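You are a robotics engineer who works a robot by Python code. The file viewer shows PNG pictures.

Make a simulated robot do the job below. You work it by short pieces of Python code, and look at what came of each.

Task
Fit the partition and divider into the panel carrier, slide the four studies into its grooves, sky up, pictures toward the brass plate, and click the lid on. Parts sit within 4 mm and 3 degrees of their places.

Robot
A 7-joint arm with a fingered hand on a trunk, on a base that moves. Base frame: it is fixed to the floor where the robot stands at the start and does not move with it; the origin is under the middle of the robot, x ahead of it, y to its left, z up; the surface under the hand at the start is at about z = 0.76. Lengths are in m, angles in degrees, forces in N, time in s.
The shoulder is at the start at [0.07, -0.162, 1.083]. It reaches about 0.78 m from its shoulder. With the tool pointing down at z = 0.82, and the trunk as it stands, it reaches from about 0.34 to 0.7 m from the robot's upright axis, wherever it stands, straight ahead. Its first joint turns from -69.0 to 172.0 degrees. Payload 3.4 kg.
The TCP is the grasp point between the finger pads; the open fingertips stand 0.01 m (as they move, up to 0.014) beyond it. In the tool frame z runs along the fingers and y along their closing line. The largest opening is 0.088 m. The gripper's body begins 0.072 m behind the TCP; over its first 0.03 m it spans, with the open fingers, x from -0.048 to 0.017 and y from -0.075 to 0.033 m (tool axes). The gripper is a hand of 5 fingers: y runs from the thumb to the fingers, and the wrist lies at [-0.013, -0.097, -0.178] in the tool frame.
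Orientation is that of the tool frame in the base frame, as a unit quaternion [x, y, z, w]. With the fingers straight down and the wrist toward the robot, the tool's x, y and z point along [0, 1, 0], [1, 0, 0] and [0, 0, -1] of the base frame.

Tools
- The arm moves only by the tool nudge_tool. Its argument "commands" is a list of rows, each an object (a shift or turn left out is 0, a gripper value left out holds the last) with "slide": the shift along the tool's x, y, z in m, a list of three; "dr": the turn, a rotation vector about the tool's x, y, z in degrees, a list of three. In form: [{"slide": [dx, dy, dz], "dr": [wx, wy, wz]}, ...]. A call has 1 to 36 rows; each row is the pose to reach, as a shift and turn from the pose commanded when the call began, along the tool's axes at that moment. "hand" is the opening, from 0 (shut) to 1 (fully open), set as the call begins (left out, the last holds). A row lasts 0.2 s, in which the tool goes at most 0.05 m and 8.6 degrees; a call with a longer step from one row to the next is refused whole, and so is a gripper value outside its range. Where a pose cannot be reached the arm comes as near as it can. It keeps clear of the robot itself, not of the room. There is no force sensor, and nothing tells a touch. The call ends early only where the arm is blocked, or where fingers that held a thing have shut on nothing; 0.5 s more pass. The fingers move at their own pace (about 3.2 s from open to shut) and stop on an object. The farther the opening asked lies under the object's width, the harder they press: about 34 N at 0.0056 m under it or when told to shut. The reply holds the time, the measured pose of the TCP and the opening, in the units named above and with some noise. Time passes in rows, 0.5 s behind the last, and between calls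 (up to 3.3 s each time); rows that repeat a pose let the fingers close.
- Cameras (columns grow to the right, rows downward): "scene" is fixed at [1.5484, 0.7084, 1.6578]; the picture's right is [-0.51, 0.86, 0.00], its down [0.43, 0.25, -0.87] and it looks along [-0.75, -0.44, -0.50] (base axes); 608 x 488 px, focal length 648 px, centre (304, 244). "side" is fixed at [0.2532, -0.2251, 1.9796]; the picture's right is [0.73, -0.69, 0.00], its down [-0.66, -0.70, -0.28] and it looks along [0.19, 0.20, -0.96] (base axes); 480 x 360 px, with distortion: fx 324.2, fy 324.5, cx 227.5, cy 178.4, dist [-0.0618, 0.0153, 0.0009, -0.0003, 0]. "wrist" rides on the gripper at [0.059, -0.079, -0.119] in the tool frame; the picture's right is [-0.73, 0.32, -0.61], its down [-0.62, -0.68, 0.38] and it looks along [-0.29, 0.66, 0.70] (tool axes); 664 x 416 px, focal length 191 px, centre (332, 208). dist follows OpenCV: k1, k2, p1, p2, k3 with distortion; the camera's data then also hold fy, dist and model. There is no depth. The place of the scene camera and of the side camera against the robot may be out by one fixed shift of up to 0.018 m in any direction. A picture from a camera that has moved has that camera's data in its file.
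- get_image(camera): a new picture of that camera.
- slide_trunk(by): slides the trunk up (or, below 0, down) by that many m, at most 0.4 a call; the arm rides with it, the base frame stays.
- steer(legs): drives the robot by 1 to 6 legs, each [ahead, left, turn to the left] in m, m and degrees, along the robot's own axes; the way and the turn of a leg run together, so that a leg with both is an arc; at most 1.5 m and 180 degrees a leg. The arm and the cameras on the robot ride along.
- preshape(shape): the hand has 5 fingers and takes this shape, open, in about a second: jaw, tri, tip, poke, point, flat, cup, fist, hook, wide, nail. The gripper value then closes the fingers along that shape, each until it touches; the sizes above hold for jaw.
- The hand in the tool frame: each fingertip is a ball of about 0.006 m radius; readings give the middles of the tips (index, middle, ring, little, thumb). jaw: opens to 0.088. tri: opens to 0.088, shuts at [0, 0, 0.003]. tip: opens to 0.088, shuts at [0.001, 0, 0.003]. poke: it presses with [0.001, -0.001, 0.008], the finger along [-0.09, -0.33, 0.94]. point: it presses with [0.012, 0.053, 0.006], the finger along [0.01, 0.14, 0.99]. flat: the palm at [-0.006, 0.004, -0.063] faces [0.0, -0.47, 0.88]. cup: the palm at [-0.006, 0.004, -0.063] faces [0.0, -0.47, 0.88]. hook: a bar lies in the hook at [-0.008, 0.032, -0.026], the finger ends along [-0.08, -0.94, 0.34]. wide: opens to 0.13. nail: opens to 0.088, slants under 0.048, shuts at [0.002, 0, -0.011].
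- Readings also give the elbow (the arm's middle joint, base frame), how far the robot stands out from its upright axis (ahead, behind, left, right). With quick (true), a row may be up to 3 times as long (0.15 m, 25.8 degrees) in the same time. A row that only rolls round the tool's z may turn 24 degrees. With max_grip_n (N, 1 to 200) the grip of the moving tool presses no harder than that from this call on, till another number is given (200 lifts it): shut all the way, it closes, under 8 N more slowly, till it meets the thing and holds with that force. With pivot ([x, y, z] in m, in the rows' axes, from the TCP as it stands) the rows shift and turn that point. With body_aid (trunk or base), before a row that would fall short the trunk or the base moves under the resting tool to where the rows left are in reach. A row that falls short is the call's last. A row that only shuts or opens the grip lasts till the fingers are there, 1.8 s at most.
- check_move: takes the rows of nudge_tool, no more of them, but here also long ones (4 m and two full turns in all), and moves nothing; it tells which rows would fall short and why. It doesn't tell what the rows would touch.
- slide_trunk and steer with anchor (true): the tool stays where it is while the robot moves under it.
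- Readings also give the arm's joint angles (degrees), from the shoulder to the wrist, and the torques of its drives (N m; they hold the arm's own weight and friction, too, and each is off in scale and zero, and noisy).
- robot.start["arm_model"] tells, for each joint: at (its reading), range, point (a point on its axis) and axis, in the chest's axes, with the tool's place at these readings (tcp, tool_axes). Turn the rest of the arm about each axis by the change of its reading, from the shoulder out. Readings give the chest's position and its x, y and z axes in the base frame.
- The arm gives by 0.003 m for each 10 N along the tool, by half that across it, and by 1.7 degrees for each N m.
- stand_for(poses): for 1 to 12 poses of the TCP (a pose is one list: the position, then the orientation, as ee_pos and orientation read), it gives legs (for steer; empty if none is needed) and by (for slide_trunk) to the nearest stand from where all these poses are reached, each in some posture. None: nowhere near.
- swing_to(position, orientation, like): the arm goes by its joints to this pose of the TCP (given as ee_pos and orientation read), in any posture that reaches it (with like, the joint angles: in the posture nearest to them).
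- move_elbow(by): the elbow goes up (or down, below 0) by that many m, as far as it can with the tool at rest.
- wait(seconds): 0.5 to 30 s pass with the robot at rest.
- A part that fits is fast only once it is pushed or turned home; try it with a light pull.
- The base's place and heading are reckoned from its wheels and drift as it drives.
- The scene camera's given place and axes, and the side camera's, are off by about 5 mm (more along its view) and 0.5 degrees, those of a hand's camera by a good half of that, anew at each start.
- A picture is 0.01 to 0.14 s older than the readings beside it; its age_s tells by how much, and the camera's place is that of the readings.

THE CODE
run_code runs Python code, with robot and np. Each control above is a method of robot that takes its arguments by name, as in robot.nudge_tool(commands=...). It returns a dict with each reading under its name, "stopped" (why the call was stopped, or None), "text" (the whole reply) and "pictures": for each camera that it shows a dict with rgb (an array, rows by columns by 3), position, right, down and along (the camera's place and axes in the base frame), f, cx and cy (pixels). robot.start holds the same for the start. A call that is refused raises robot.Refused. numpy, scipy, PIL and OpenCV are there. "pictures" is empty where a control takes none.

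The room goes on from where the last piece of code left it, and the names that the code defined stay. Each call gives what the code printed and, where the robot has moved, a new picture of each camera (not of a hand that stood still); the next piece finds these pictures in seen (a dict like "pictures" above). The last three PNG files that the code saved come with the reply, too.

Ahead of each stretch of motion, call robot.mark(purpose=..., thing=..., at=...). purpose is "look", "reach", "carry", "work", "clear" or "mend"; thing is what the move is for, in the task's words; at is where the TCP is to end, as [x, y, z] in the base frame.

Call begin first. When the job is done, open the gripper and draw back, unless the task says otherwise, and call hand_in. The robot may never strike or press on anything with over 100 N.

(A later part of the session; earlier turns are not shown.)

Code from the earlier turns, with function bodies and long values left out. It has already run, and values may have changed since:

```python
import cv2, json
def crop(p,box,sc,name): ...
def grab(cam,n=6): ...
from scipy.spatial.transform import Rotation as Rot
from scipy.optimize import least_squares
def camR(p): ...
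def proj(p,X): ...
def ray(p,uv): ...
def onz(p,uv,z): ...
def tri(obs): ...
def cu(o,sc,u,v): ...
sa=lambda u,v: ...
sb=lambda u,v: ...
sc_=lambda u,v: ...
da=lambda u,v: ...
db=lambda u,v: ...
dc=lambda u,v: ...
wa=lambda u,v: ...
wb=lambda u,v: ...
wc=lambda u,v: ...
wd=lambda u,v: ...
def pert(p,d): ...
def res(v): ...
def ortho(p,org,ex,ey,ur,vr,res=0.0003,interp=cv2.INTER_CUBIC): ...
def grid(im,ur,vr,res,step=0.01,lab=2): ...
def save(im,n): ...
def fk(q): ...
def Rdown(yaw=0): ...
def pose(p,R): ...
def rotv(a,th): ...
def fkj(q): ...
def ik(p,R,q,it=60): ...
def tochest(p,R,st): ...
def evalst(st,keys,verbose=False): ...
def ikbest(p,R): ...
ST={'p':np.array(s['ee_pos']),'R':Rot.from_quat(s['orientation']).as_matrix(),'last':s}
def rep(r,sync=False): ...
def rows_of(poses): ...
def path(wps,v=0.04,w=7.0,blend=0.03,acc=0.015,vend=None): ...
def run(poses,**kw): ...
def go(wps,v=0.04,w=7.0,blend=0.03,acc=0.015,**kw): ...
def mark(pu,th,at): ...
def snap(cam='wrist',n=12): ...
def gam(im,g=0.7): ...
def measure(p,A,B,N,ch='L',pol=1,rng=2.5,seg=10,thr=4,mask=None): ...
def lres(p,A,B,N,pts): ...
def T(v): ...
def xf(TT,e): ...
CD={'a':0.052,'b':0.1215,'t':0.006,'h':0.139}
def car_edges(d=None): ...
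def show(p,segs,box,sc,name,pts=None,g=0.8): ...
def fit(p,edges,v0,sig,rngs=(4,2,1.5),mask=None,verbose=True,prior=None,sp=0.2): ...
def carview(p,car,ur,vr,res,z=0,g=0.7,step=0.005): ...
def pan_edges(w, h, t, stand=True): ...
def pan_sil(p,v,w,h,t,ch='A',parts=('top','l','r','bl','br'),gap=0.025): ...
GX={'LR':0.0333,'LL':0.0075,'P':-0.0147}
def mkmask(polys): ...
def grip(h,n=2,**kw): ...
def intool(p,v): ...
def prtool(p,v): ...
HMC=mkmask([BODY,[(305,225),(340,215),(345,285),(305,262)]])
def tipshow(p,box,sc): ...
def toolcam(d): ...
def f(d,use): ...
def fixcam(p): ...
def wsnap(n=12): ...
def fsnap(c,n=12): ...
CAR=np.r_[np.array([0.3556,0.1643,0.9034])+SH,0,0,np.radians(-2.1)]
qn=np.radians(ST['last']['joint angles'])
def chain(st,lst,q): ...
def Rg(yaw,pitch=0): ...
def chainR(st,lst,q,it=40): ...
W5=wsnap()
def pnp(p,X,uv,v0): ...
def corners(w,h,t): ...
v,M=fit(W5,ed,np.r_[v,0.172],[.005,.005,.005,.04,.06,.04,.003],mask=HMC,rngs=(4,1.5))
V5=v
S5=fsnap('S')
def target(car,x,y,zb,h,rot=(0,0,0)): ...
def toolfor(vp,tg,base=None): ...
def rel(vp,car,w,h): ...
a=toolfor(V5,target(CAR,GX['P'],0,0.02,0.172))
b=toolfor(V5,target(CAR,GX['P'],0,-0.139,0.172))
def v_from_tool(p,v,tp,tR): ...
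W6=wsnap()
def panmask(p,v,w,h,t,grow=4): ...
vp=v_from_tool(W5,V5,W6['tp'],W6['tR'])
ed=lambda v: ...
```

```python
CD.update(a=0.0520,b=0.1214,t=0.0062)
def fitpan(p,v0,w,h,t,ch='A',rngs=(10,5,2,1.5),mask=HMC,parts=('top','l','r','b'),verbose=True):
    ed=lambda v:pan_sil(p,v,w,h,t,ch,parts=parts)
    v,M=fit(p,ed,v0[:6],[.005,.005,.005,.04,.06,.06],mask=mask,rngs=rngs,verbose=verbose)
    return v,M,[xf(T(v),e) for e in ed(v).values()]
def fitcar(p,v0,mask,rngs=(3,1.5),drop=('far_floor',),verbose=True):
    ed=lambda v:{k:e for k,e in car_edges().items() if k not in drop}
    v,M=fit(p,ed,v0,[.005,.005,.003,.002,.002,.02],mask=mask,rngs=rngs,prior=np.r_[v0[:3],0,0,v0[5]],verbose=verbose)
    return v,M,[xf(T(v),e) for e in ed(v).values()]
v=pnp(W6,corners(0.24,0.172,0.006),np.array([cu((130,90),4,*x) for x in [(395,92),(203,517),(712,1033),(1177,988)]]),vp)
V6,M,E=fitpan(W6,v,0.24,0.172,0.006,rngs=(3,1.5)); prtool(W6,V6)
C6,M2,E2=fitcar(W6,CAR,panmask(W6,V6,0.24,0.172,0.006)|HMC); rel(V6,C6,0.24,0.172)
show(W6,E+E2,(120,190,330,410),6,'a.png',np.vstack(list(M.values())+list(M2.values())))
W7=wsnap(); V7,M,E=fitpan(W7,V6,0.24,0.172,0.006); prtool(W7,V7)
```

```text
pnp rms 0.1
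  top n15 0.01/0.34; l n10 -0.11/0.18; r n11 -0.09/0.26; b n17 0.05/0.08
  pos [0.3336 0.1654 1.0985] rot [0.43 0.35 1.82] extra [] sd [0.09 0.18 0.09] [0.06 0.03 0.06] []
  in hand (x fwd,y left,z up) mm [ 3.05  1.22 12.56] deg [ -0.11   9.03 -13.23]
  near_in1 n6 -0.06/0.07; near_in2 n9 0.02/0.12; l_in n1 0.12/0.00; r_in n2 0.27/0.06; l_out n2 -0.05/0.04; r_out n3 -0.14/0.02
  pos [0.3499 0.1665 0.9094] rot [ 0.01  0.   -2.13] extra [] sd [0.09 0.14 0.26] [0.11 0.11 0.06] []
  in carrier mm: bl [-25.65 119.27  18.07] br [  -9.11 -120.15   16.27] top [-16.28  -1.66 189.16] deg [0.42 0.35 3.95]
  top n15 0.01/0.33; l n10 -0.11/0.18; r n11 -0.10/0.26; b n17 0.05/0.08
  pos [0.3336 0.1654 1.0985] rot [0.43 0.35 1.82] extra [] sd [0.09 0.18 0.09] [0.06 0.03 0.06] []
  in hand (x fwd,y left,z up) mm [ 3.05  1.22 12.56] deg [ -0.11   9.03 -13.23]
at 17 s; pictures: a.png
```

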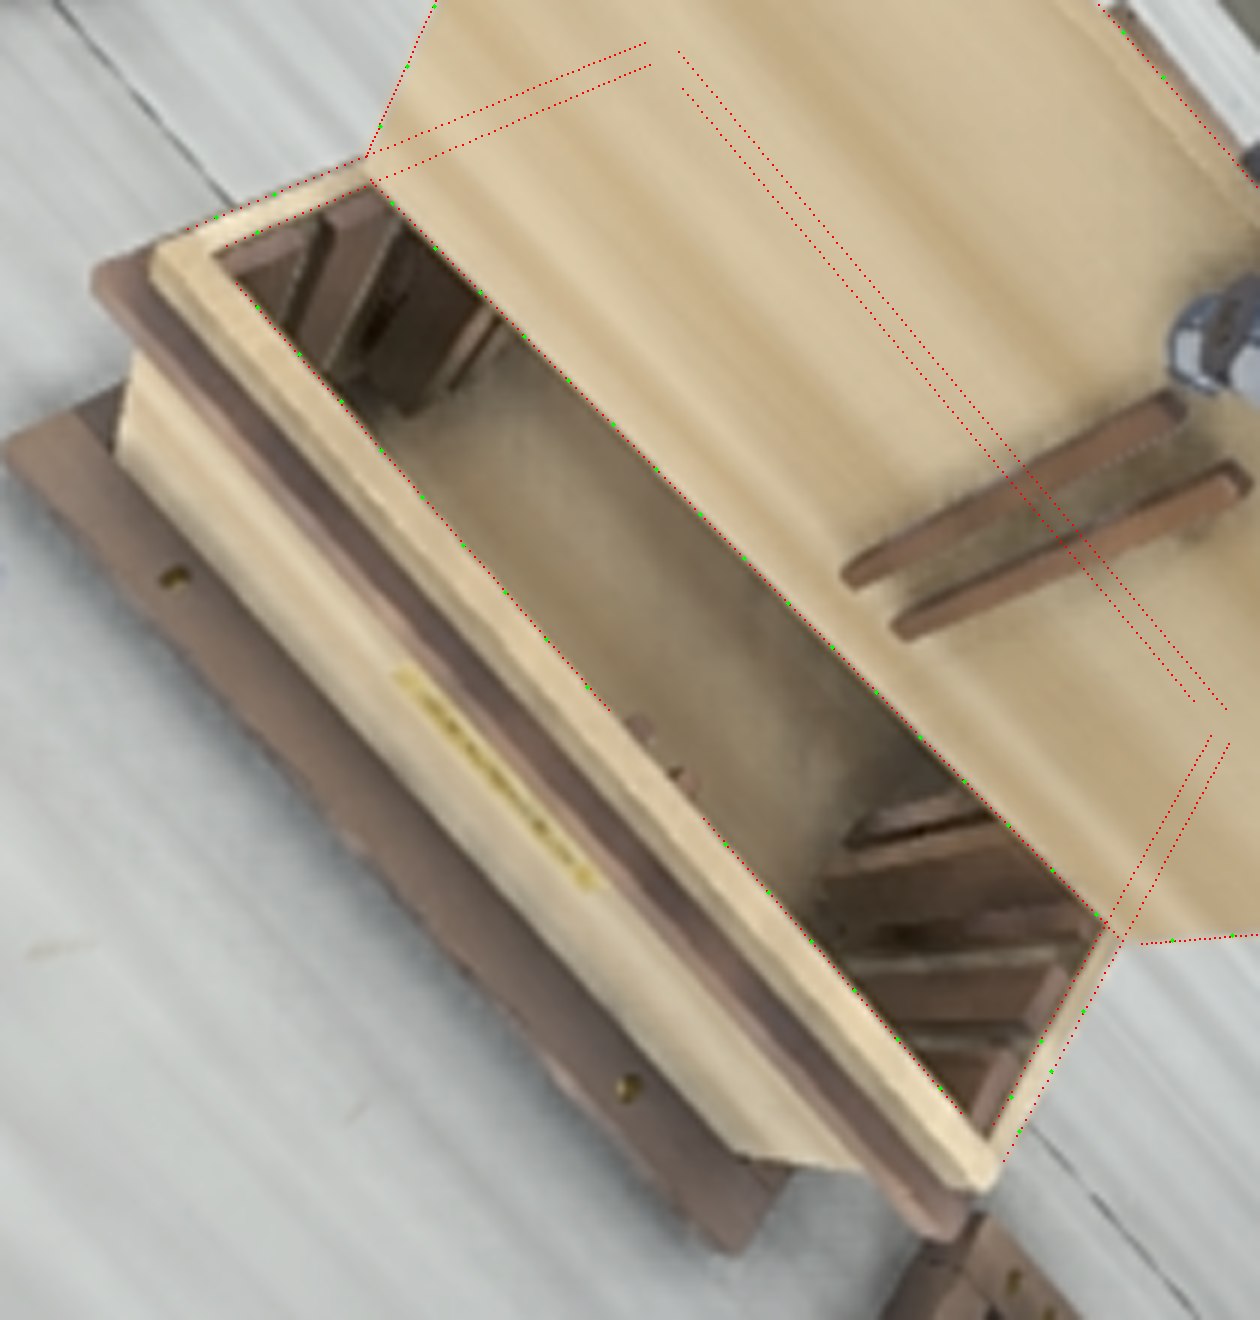

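```python
CUR={'W':W7,'V':V7,'C':C6,'dim':(0.24,0.172,0.006)}
def look(box=(120,190,330,410),sc=6,verbose=False,parts=('top','l','r','b'),rngs=(8,4,2,1.5),extra=None):
    W=wsnap(); w,h,t=CUR['dim']
    V,M,E=fitpan(W,v_from_tool(CUR['W'],CUR['V'],W['tp'],W['tR']),w,h,t,verbose=verbose,parts=parts,rngs=rngs); prtool(W,V)
    m=panmask(W,V,w,h,t)|HMC
    if extra: m=m|extra(W)
    C,M2,E2=fitcar(W,CUR['C'],m,verbose=verbose); rel(V,C,w,h); print('  car',C[:3],np.degrees(C[3:]).round(2))
    show(W,E+E2,box,sc,'a.png',np.vstack(list(M.values())+list(M2.values())))
    CUR.update(W=W,V=V,C=C)
def aim(x,y,zb,rot=(0,0,0)): return toolfor(CUR['V'],target(CUR['C'],x,y,zb,CUR['dim'][1],rot))
r=go([aim(GX['P'],0,0.005)],v=0.01,w=2,acc=0.004)
look(verbose=True)
```

```text
t 18.7 stop None pos [0.3338 0.1663 1.0728] err [-1.6934 -0.243  -0.5835] rerr [0.   0.3  0.36] w 0.0
   q [144.8, 8.0, -110.4, 116.6, -92.3, 61.7, -80.6] tq [8.99, 2.72, 3.22, -3.82, -0.6, 0.1, 0.0] base [-0.079, 0.0681, -0.1] chest [-0.0771, 0.07, 1.0832]
  top n18 0.01/0.12; l n10 0.04/0.31; r n10 0.13/0.56; b n17 -0.05/0.05
  pos [0.3337 0.1684 1.0806] rot [ 0.35 -1.68 -0.53] extra [] sd [0.11 0.21 0.1 ] [0.08 0.04 0.07] []
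  in hand (x fwd,y left,z up) mm [0.99 1.19 7.99] deg [  0.08   7.06 -11.95]
  near_in1 n6 -0.05/0.05; near_in2 n10 0.06/0.20; l_in n2 0.00/0.02; r_in n2 0.35/0.06; l_out n3 0.00/0.01; r_out n3 -0.15/0.01
  pos [0.3494 0.168  0.9091] rot [ 0.01  0.   -2.06] extra [] sd [0.08 0.13 0.24] [0.11 0.11 0.05] []
  in carrier mm: bl [-13.91 121.     0.27] br [  -7.47 -118.91   -1.17] top [-15.71  -0.12 171.47] deg [ 0.37 -1.68  1.53]
  car [0.3494 0.168  0.9091] [ 0.01  0.   -2.06]
at 19 s; pictures: scene, wrist, side, a.png
```

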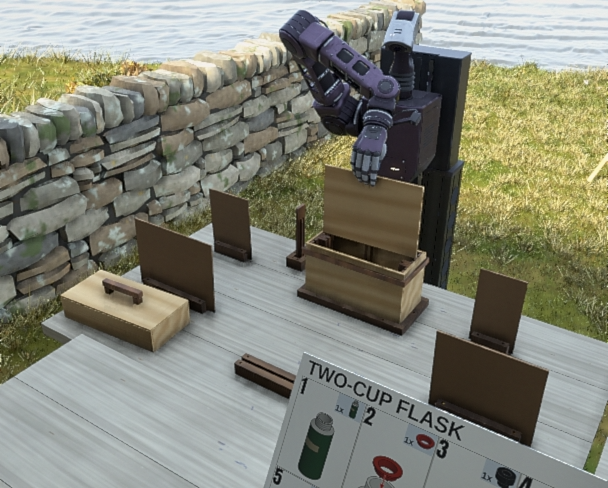

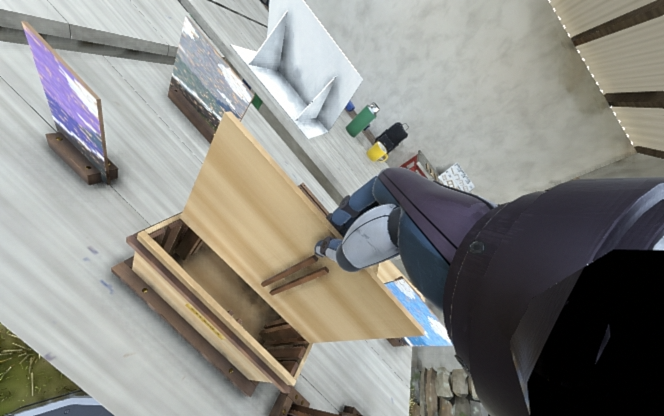

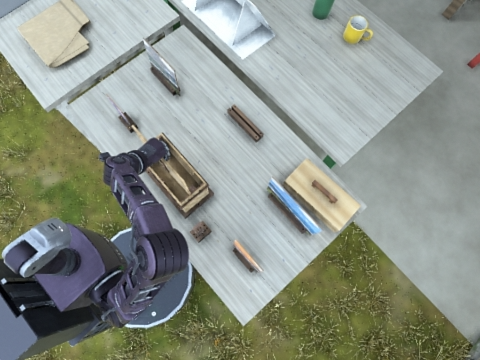

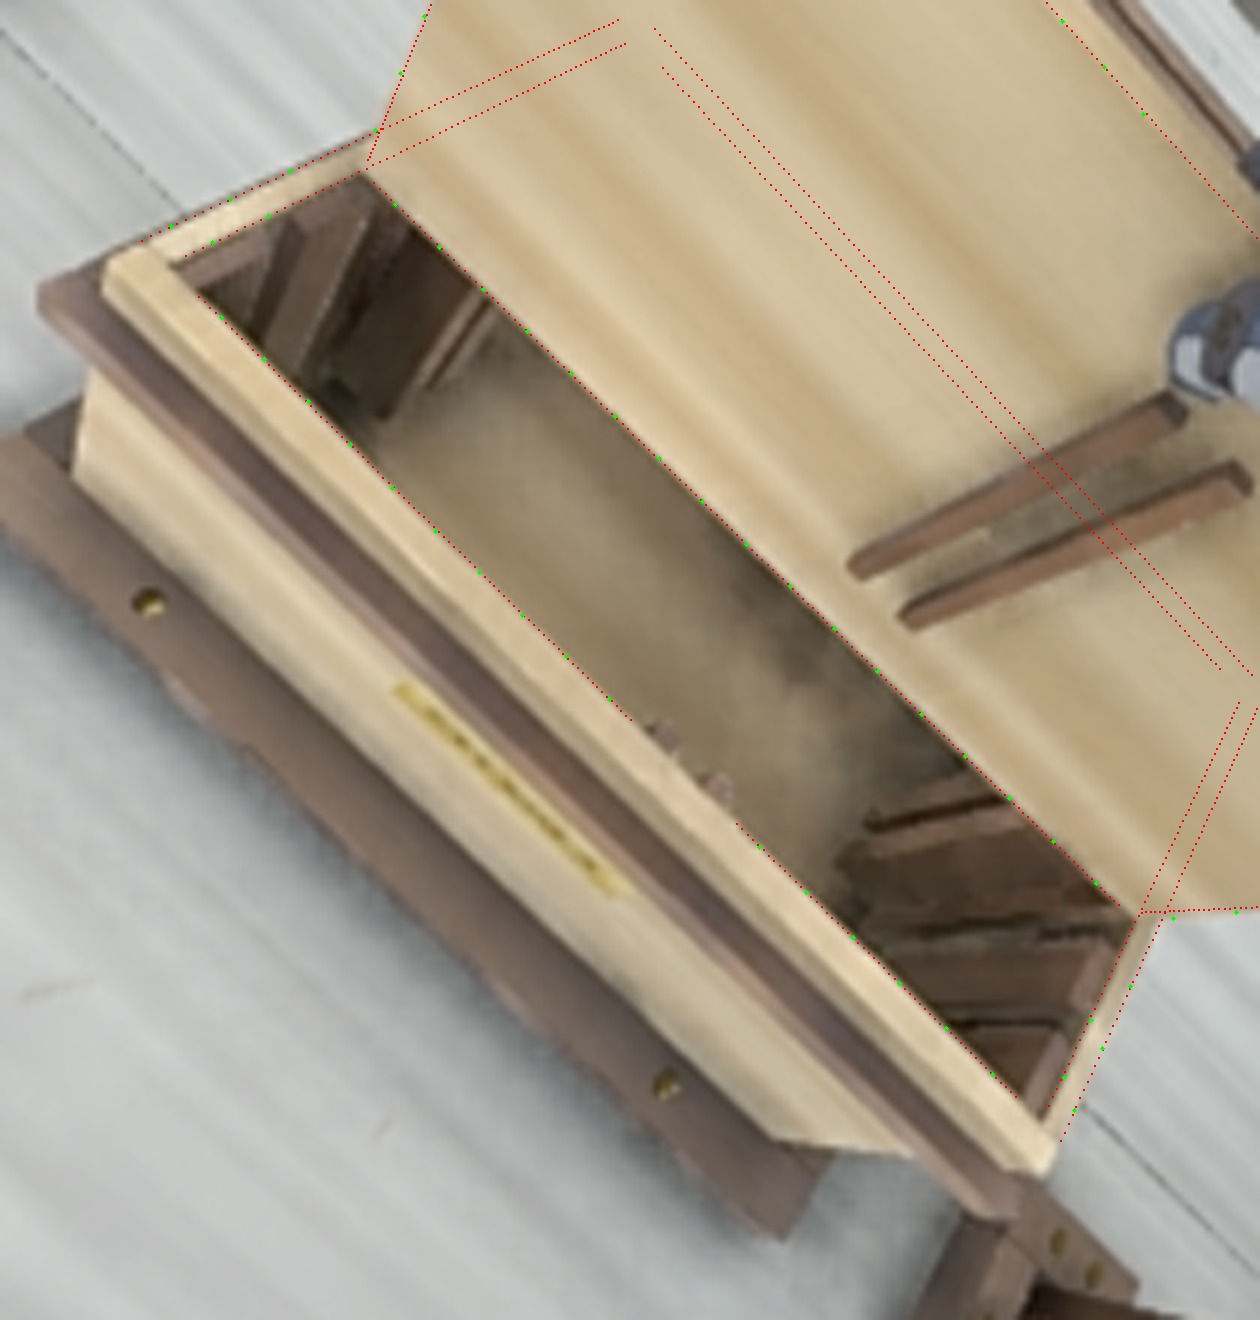

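```python
W=CUR['W']; w,h,t=CUR['dim']
V,M,E=fitpan(W,v_from_tool(W7,V7,W['tp'],W['tR']),w,h,t,ch='Y',rngs=(14,6,3),verbose=False)
V,M,E=fitpan(W,V,w,h,t,rngs=(2,1.5)); prtool(W,V); rel(V,CUR['C'],w,h); CUR['V']=V
show(W,E,(150,90,440,370),4,'a.png',np.vstack(list(M.values()))); print(ST['last']['fingertips'])
```

```text
top n18 0.01/0.15; l n10 -0.10/0.23; r n10 -0.05/0.25; b n17 0.03/0.06
  pos [0.3344 0.1686 1.0851] rot [ 0.26 -0.87 -0.59] extra [] sd [0.1  0.19 0.1 ] [0.06 0.03 0.06] []
  in hand (x fwd,y left,z up) mm [ 2.32  1.16 12.37] deg [  0.06   7.88 -12.  ]
  in carrier mm: bl [-15.57 120.85   4.55] br [  -9.4  -119.07    3.49] top [-15.09   0.06 176.  ] deg [ 0.26 -0.87  1.47]
[[0.0054, 0.0049, 0.0027], [-0.009, 0.0035, 0.0028], [-0.0228, 0.0009, 0.0009], [-0.035, -0.0003, -0.0111], [0.0002, -0.0073, 0.0022]]
at 19 s; pictures: a.png
```

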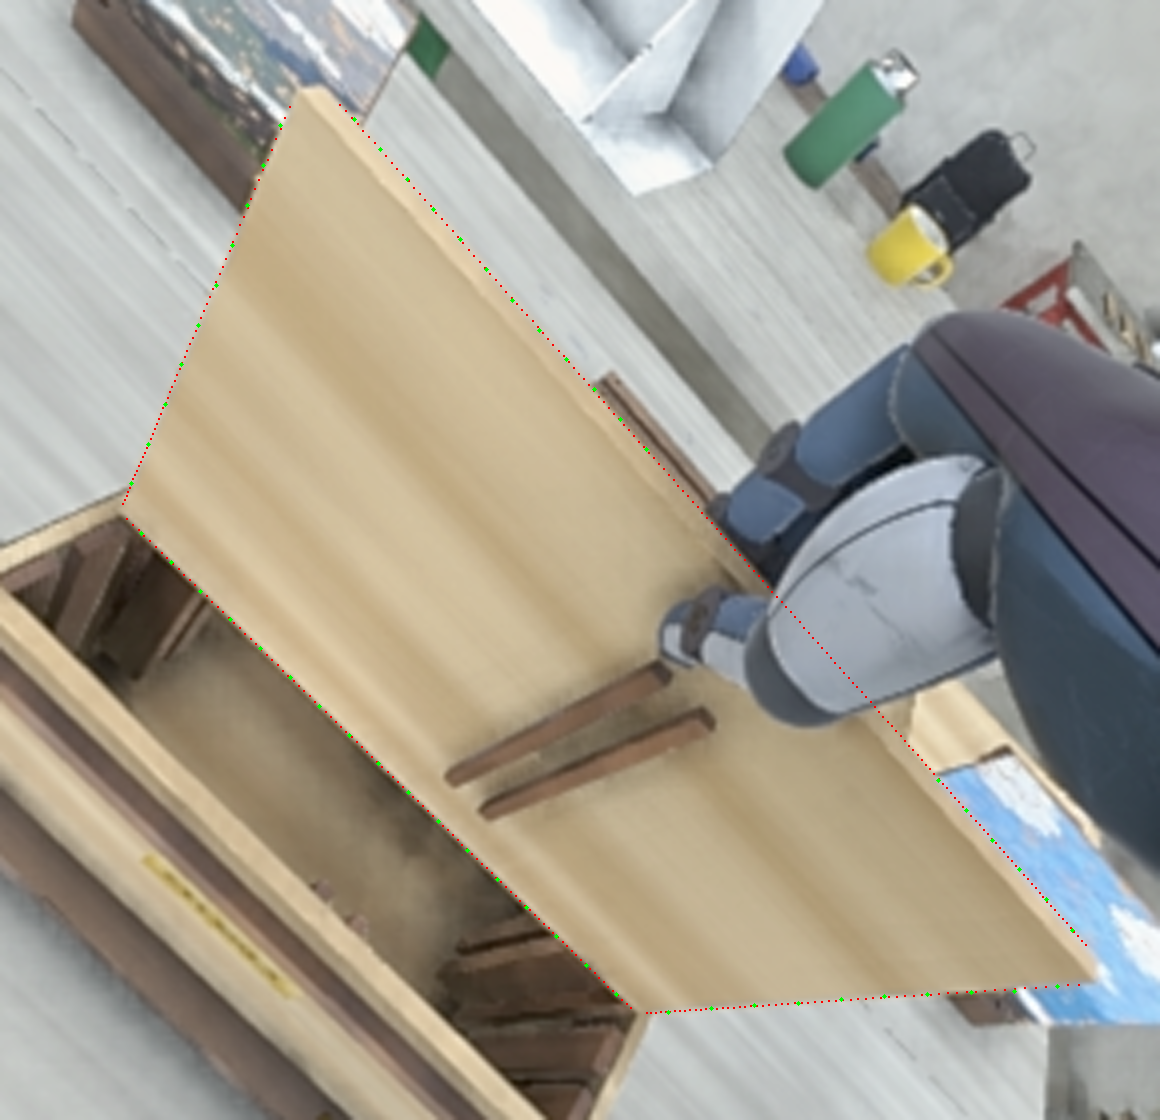

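```python
def look(box=(120,190,330,410),sc=6,verbose=False,parts=('top','l','r','b'),coarse=('Y',(10,4)),extra=None):
    W=wsnap(); w,h,t=CUR['dim']; V=v_from_tool(CUR['W'],CUR['V'],W['tp'],W['tR'])
    if coarse: V,M,E=fitpan(W,V,w,h,t,ch=coarse[0],verbose=False,parts=parts,rngs=coarse[1])
    V,M,E=fitpan(W,V,w,h,t,verbose=verbose,parts=parts,rngs=(2,1.5)); prtool(W,V)
    m=panmask(W,V,w,h,t)|HMC
    if extra: m=m|extra(W)
    C,M2,E2=fitcar(W,CUR['C'],m,verbose=verbose); rel(V,C,w,h); print('  car',C[:3],np.degrees(C[3:]).round(2))
    show(W,E+E2,box,sc,'a.png',np.vstack(list(M.values())+list(M2.values())))
    CUR.update(W=W,V=V,C=C)
for i in range(2):
    rep(robot.wait(seconds=0.5)); look()
```

```text
t 19.2 stop None pos [0.3338 0.1663 1.073 ] err [-1.6934 -0.243  -0.3835] rerr [0.02 0.14 0.36] w 0.0
   q [144.8, 8.0, -110.3, 116.6, -92.3, 61.7, -80.6] tq [8.71, 3.09, 3.28, -3.72, -0.63, 0.11, 0.03] base [-0.079, 0.0681, -0.1] chest [-0.0771, 0.0699, 1.0832]
  in hand (x fwd,y left,z up) mm [ 2.11  1.05 12.46] deg [ -0.15   7.64 -12.25]
  in carrier mm: bl [-14.54 120.22   4.54] br [  -9.3  -119.72    4.1 ] top [-15.55  -0.14 176.28] deg [ 0.12 -1.21  1.25]
  car [0.3497 0.168  0.9092] [ 0.01  0.   -2.09]
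t 19.7 stop None pos [0.3338 0.1663 1.073 ] err [-1.6934 -0.243  -0.3835] rerr [0.02 0.14 0.36] w 0.0
   q [144.8, 8.0, -110.3, 116.6, -92.3, 61.7, -80.6] tq [8.71, 2.65, 3.44, -3.79, -0.66, 0.13, 0.03] base [-0.079, 0.0681, -0.1] chest [-0.0771, 0.0699, 1.0832]
  in hand (x fwd,y left,z up) mm [ 2.26  1.19 12.34] deg [ -0.21   7.66 -12.3 ]
  in carrier mm: bl [-14.31 120.21   4.32] br [  -9.27 -119.74    4.13] top [-15.4    0.03 176.19] deg [ 0.06 -1.2   1.2 ]
  car [0.3498 0.168  0.9092] [ 0.01  0.   -2.09]
at 20 s; pictures: scene, wrist, side, a.png
```

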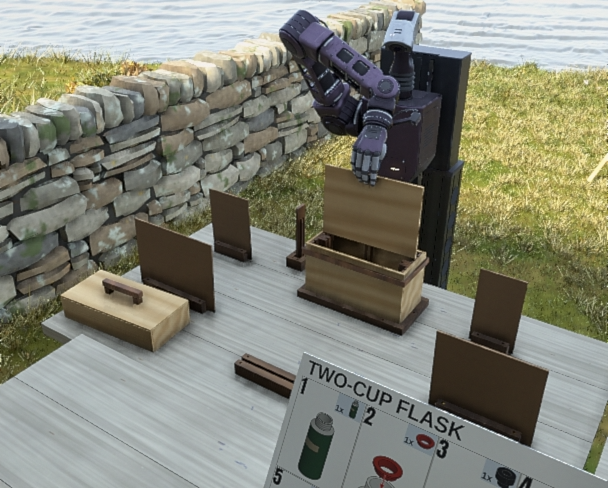

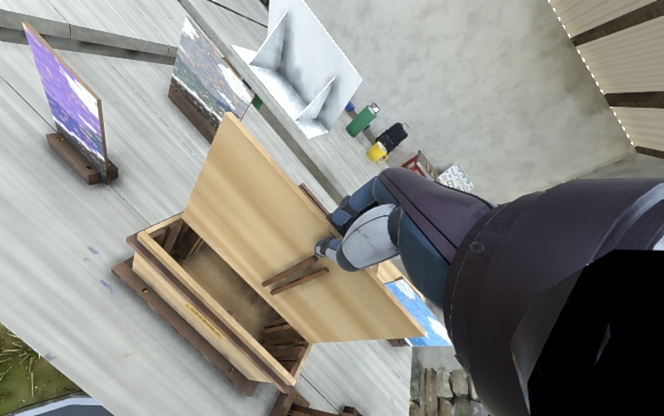

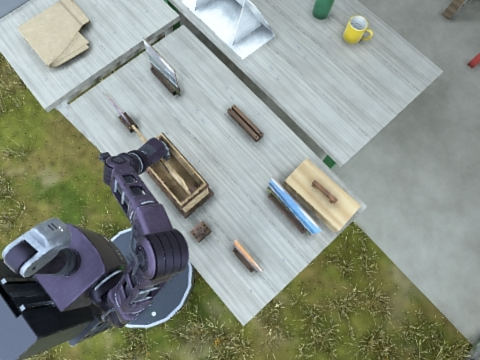

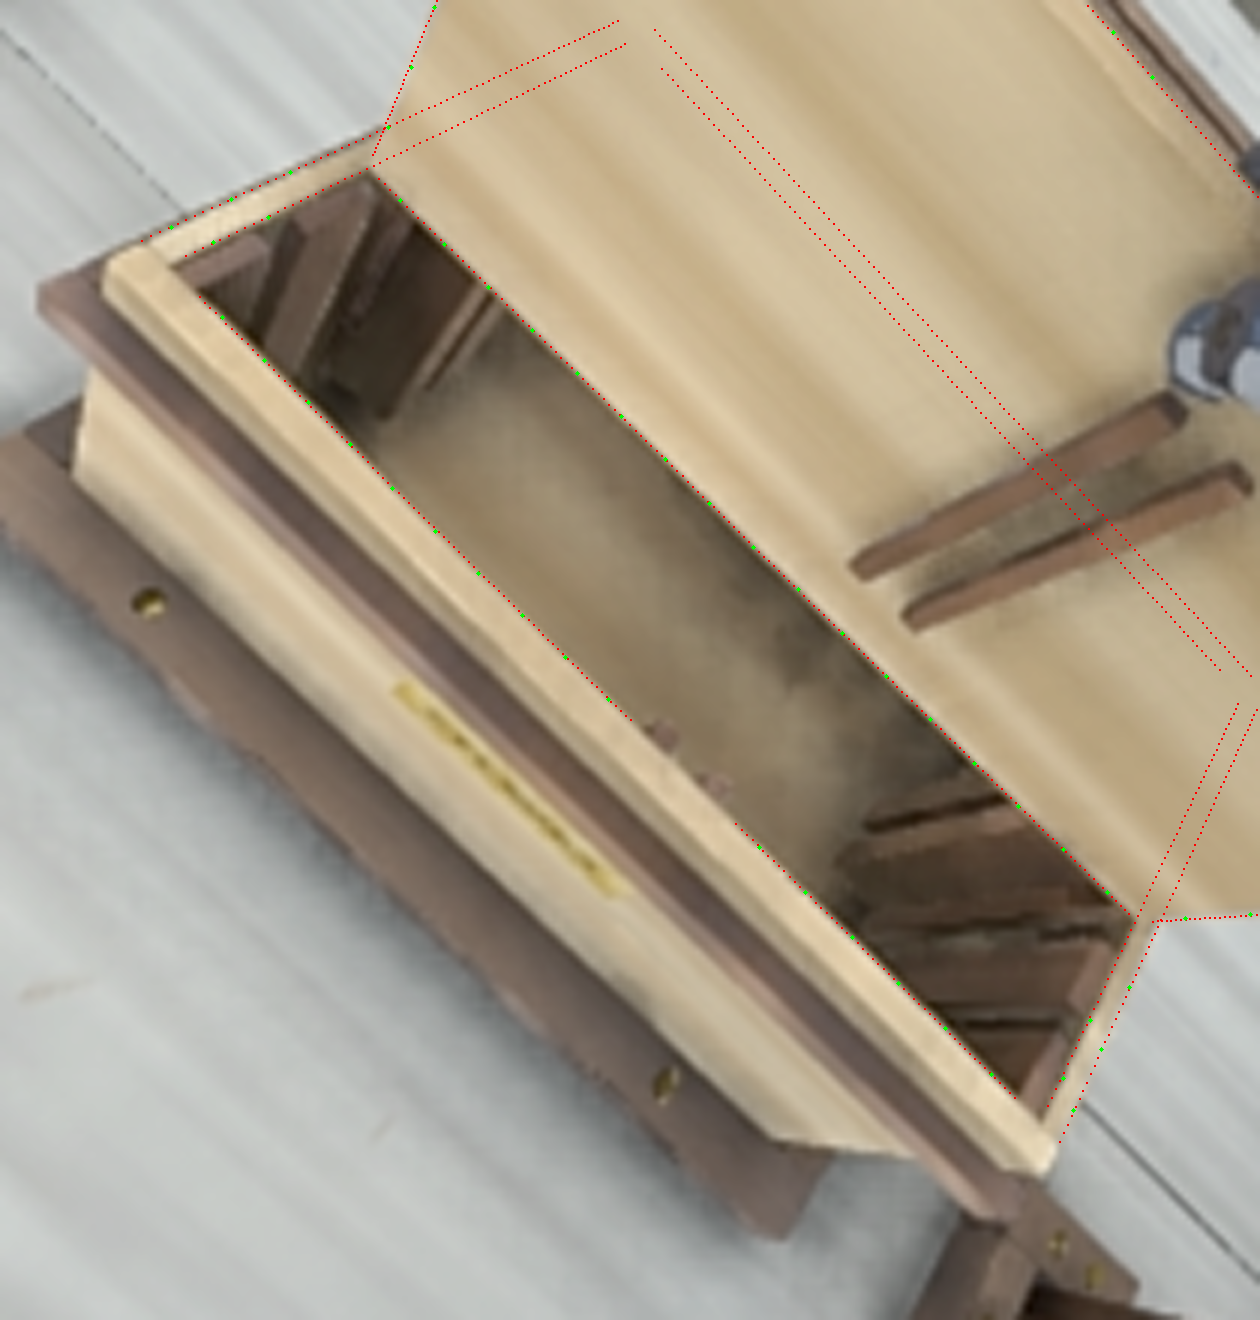

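```python
def fine(ps,hold=1):
    pl=path([ps],v=0.01,w=2,acc=0.004); return run(pl+[pl[-1]]*hold)
r=fine(aim(GX['P'],0,0.003,rot=(0,-0.3,0))); look()
```

```text
t 21.0 stop None pos [0.3344 0.1666 1.0701] err [-0.6621  0.1001 -2.0806] rerr [-0.13 -0.21 -0.08] w 0.0
   q [144.8, 7.3, -110.4, 116.0, -91.3, 62.5, -79.9] tq [9.14, 3.39, 3.28, -3.49, -0.6, 0.15, 0.04] base [-0.079, 0.0681, -0.1] chest [-0.0771, 0.0699, 1.0832]
  in hand (x fwd,y left,z up) mm [ 2.04  1.18 12.51] deg [ -0.42   7.45 -12.8 ]
  in carrier mm: bl [-10.88 119.41   1.85] br [ -14.56 -120.56    2.95] top [-15.39   0.26 174.38] deg [-0.27 -0.89 -0.88]
  car [0.3493 0.1669 0.9083] [ 0.01 -0.   -2.12]
at 21 s; pictures: scene, wrist, side, a.png
```

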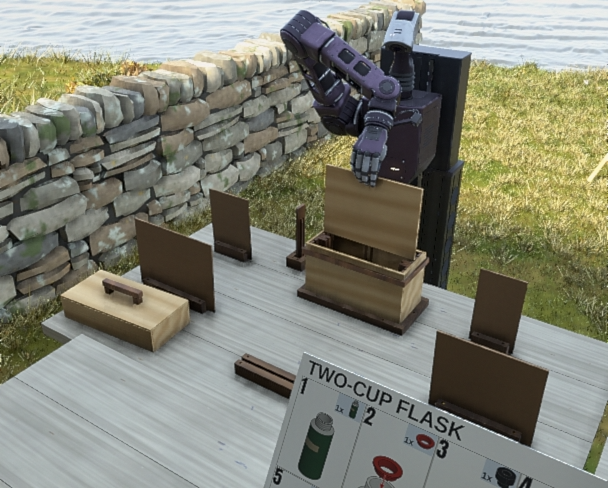

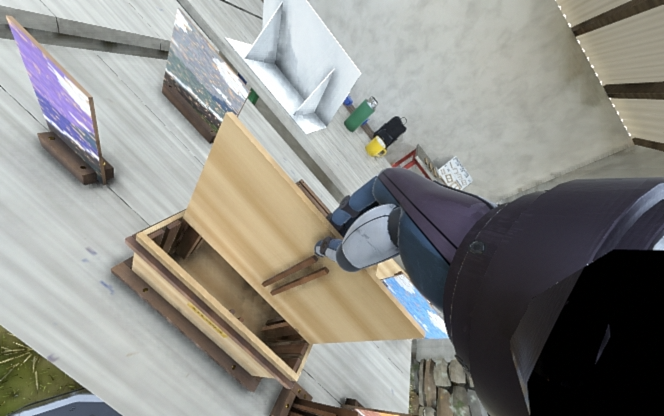

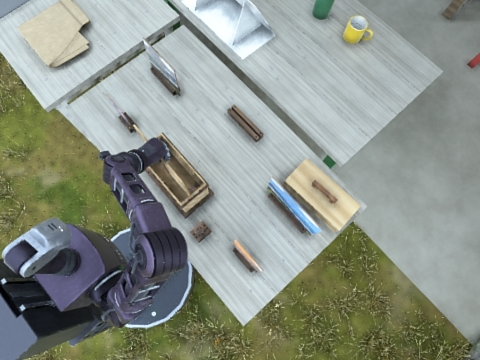

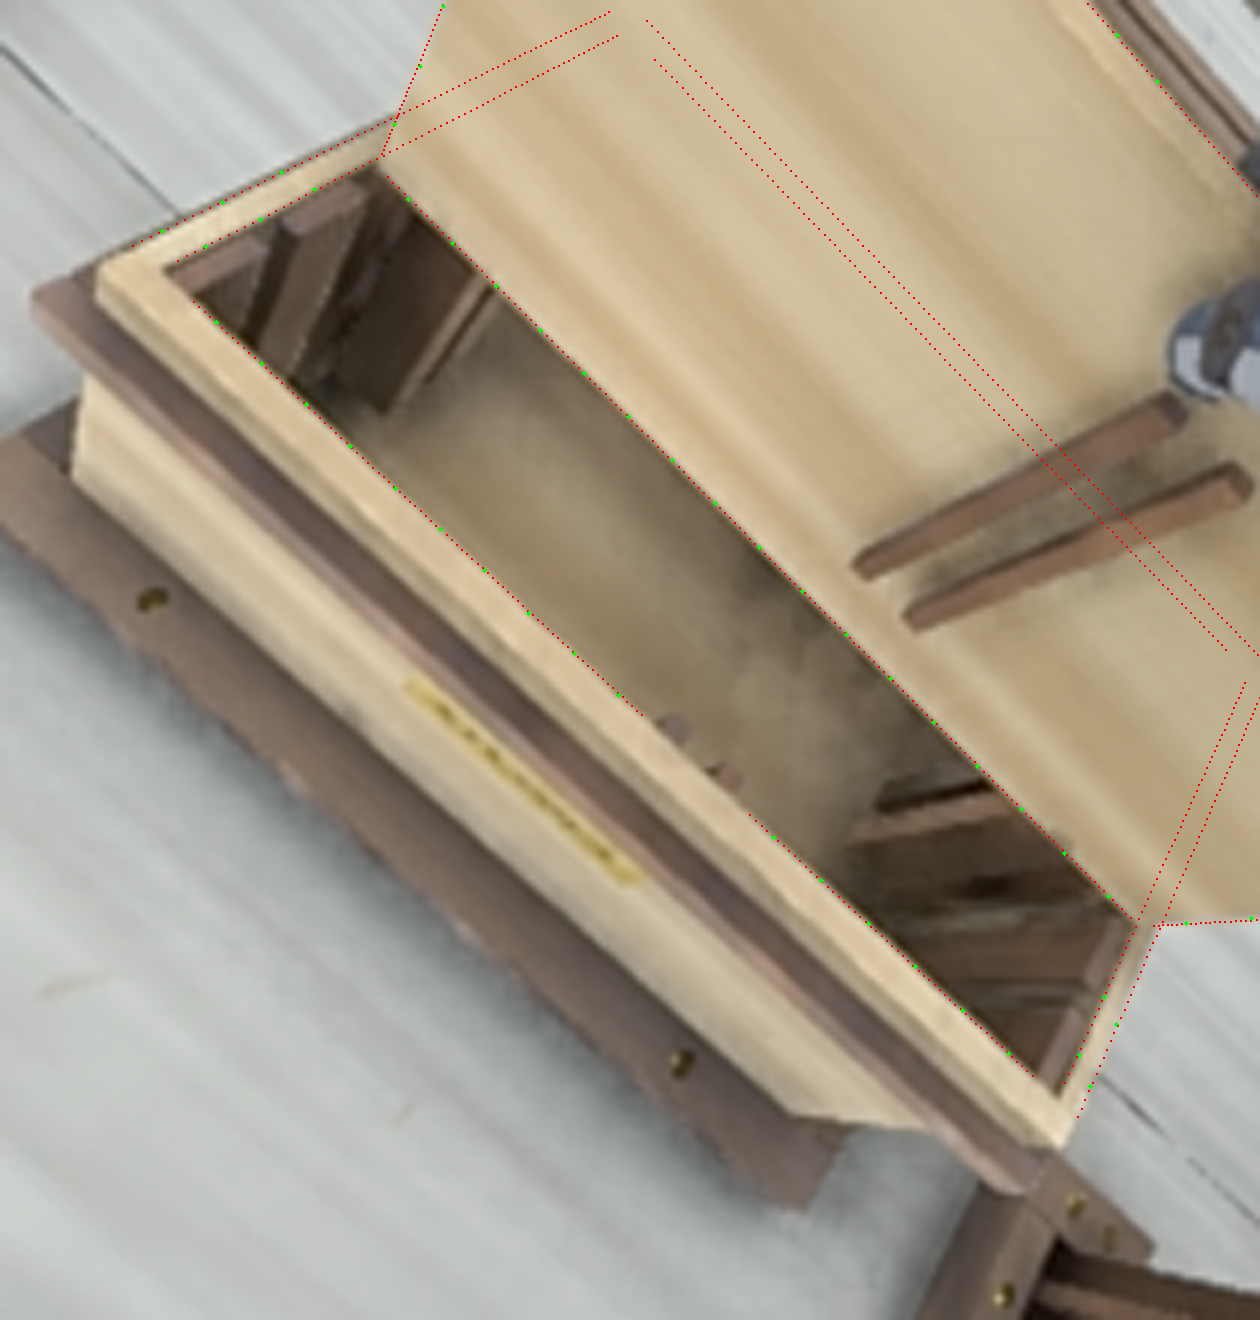

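```python
r=fine(aim(GX['P']+0.0004,0.0008,-0.0005,rot=(1.6,-0.7,-0.2))); look()
```

```text
t 22.2 stop None pos [0.3335 0.1647 1.0676] err [-0.3764  2.0555 -1.5868] rerr [-0.21 -0.08 -0.  ] w 0.0
   q [144.8, 8.8, -111.2, 117.9, -92.9, 60.2, -78.3] tq [8.3, 2.47, 3.07, -3.68, -0.69, 0.05, 0.06] base [-0.079, 0.0681, -0.1] chest [-0.0771, 0.07, 1.083]
  in hand (x fwd,y left,z up) mm [ 2.1   1.25 12.58] deg [ -0.71   7.28 -12.54]
  in carrier mm: bl [-13.89 120.64   2.33] br [ -13.41 -119.3    -3.07] top [-16.    -3.2  171.57] deg [ 1.29 -0.79  0.1 ]
  car [0.3493 0.168  0.9086] [ 0.   -0.   -2.09]
at 22 s; pictures: scene, wrist, side, a.png
```

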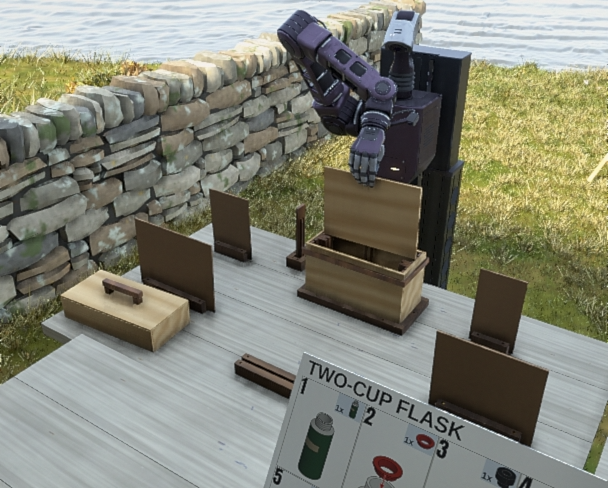

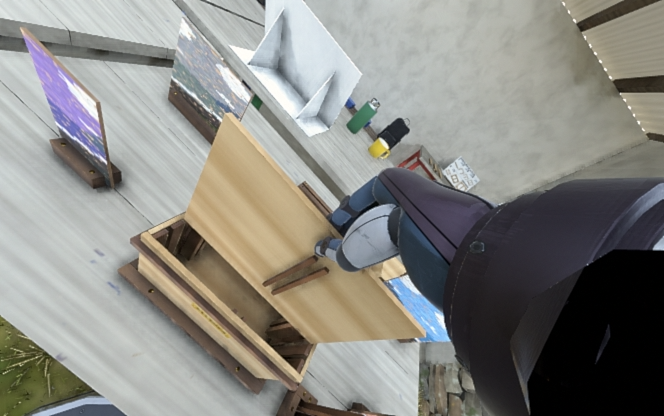

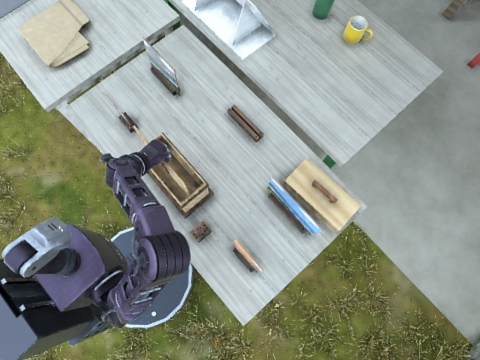

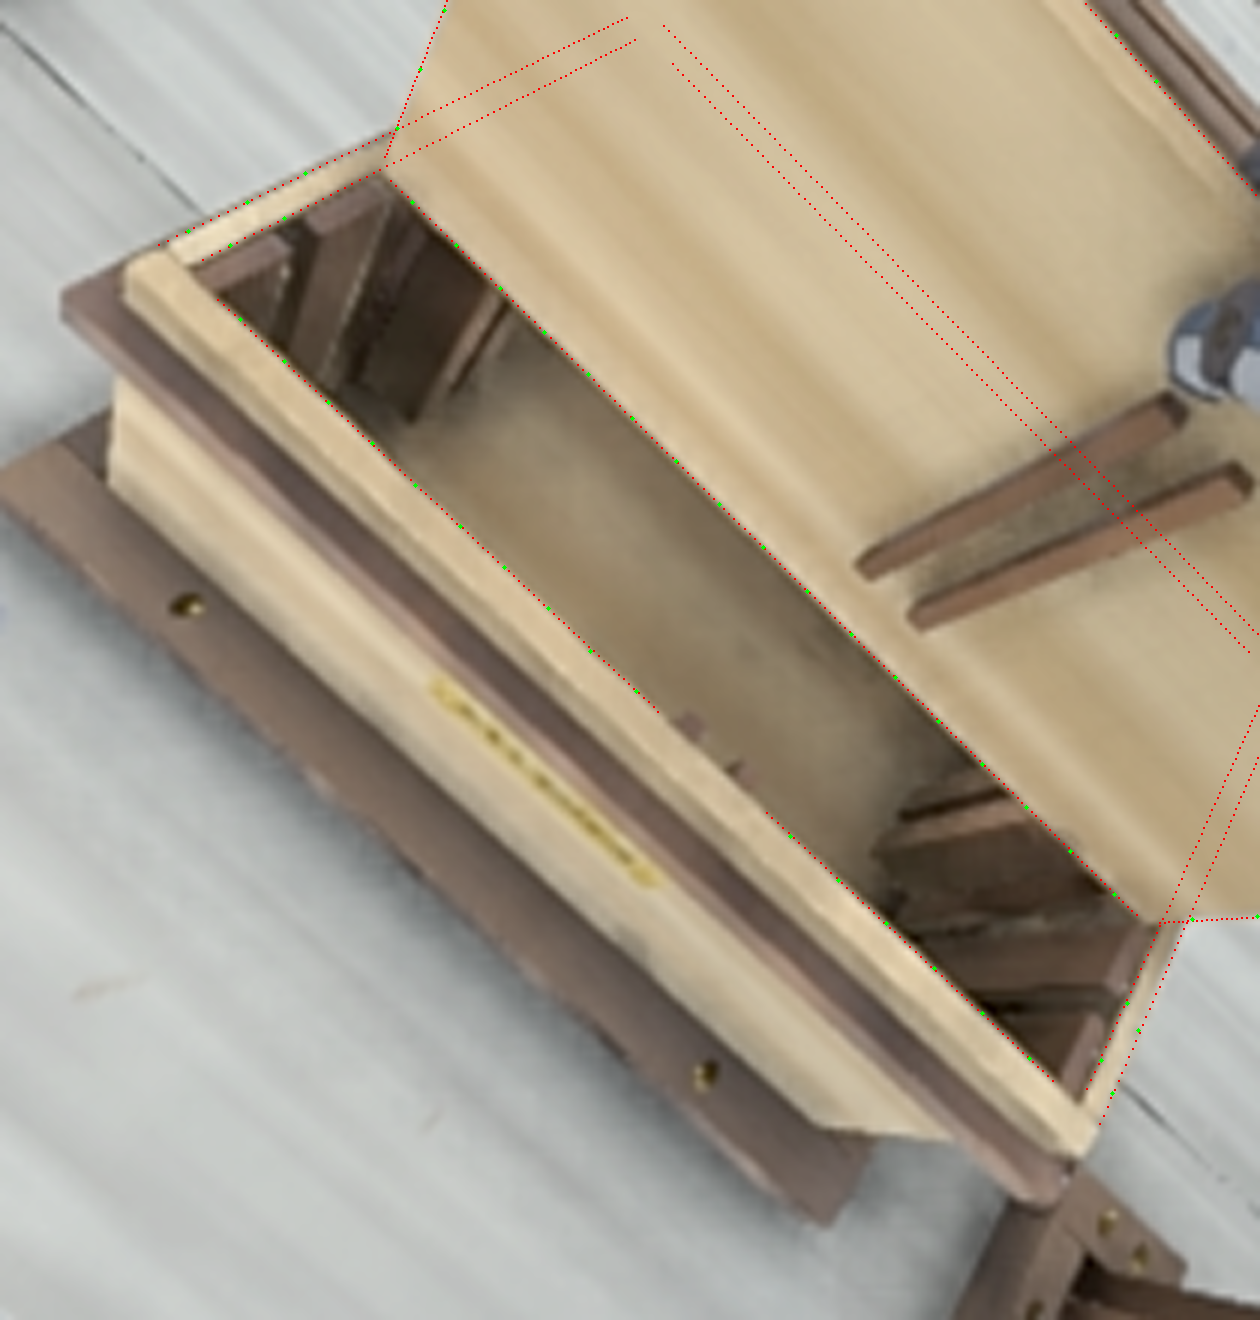

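```python
a=aim(GX['P'],0.0,-0.0006,rot=(1.25,-0.6,0)); b=aim(GX['P'],-0.0002,-0.003,rot=(1.0,-0.6,0)); c=aim(GX['P'],-0.0002,-0.007,rot=(0.7,-0.6,0))
r=run([a,a,b,c]); look()
```

```text
t 23.4 stop None pos [0.3327 0.164  1.0607] err [-0.6658  0.5481 -1.9244] rerr [-0.15 -0.01  0.24] w 0.0
   q [144.4, 8.1, -111.5, 118.2, -93.4, 60.4, -77.8] tq [8.65, 2.62, 3.14, -3.92, -0.55, 0.16, 0.02] base [-0.079, 0.0681, -0.1] chest [-0.0771, 0.0701, 1.083]
  in hand (x fwd,y left,z up) mm [ 2.13  1.32 12.49] deg [ -0.91   7.19 -12.74]
  in carrier mm: bl [-14.57 118.83  -5.64] br [ -14.58 -121.16   -7.81] top [-16.6   -2.72 165.26] deg [ 0.52 -0.67 -0.01]
  car [0.3494 0.1672 0.9083] [ 0.   -0.   -2.12]
at 23 s; pictures: scene, wrist, side, a.png
```

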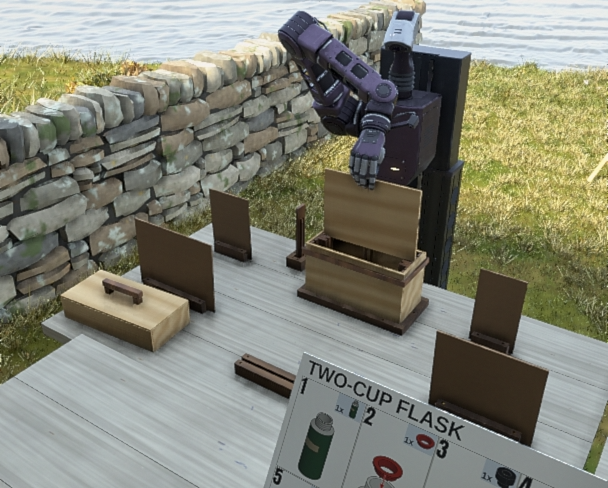

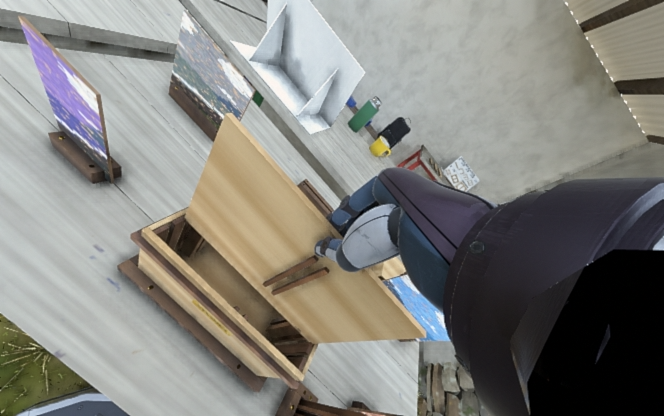

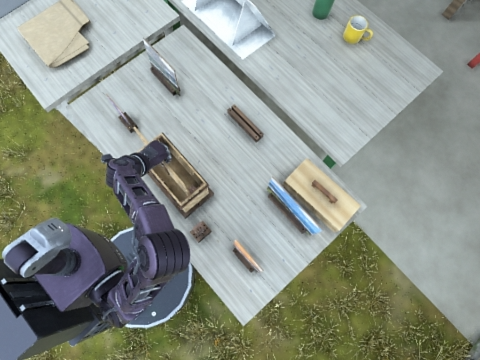

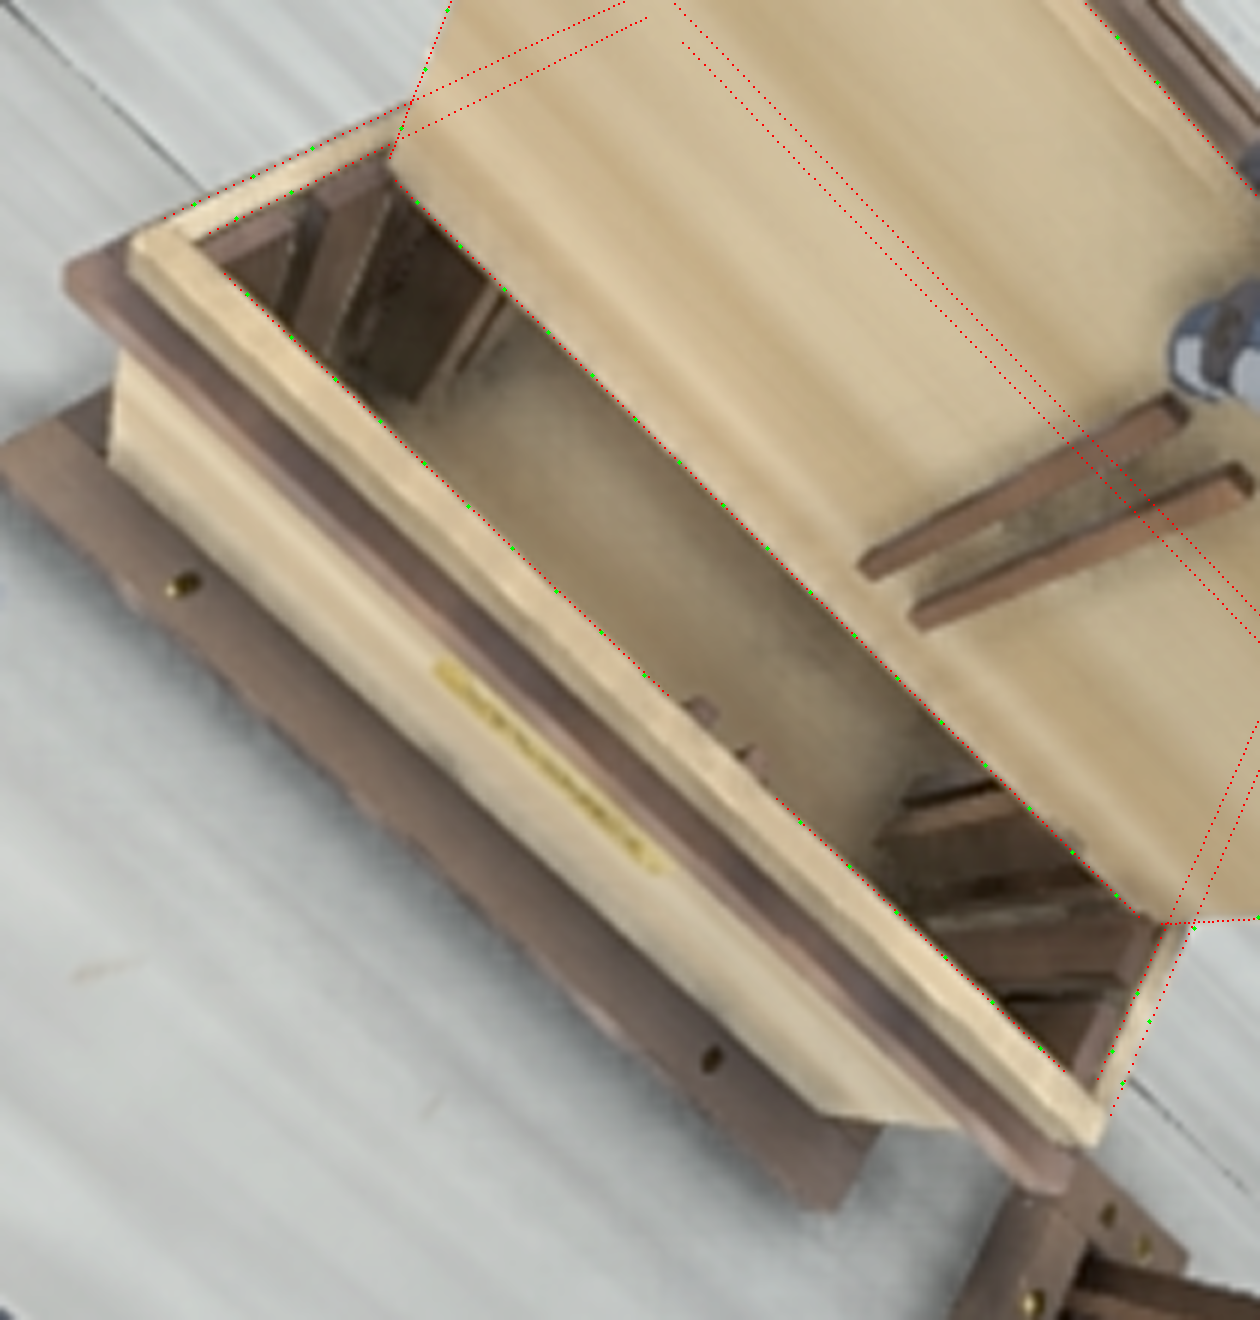

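```python
e=aim(GX['P'],-0.0004,-0.139)
mark('carry','partition',e[0])
r=go([aim(GX['P'],-0.0005,-0.03,rot=(0.1,0,0)),aim(GX['P'],-0.0004,-0.13)],v=0.016,acc=0.004,blend=0.01)
W8=wsnap()
vp=v_from_tool(CUR['W'],CUR['V'],W8['tp'],W8['tR']); rel(vp,CUR['C'],0.24,0.172)
show(W8,[xf(T(vp),e) for e in pan_sil(W8,vp,0.24,0.172,0.006,parts=('top','l','r','b')).values()]+[xf(T(CUR['C']),e) for e in car_edges().values()],(60,60,460,416),3,'a.png');
```

```text
t 26.2 stop None pos [0.335  0.1668 0.9378] err [-0.2254  1.1906 -1.5745] rerr [ 0.07 -0.32  0.22] w 0.0
   q [128.3, 1.2, -119.2, 124.4, -117.6, 64.0, -56.5] tq [10.78, 3.03, 3.67, -1.89, -0.48, 0.32, -0.01] base [-0.079, 0.0681, -0.1] chest [-0.0769, 0.07, 1.0835]
  in carrier mm: bl [ -13.39  120.27 -129.47] br [ -13.63 -119.73 -130.44] top [-14.23  -0.43  42.04] deg [ 0.23 -0.24 -0.06]
at 26 s; pictures: scene, wrist, side, a.png
```

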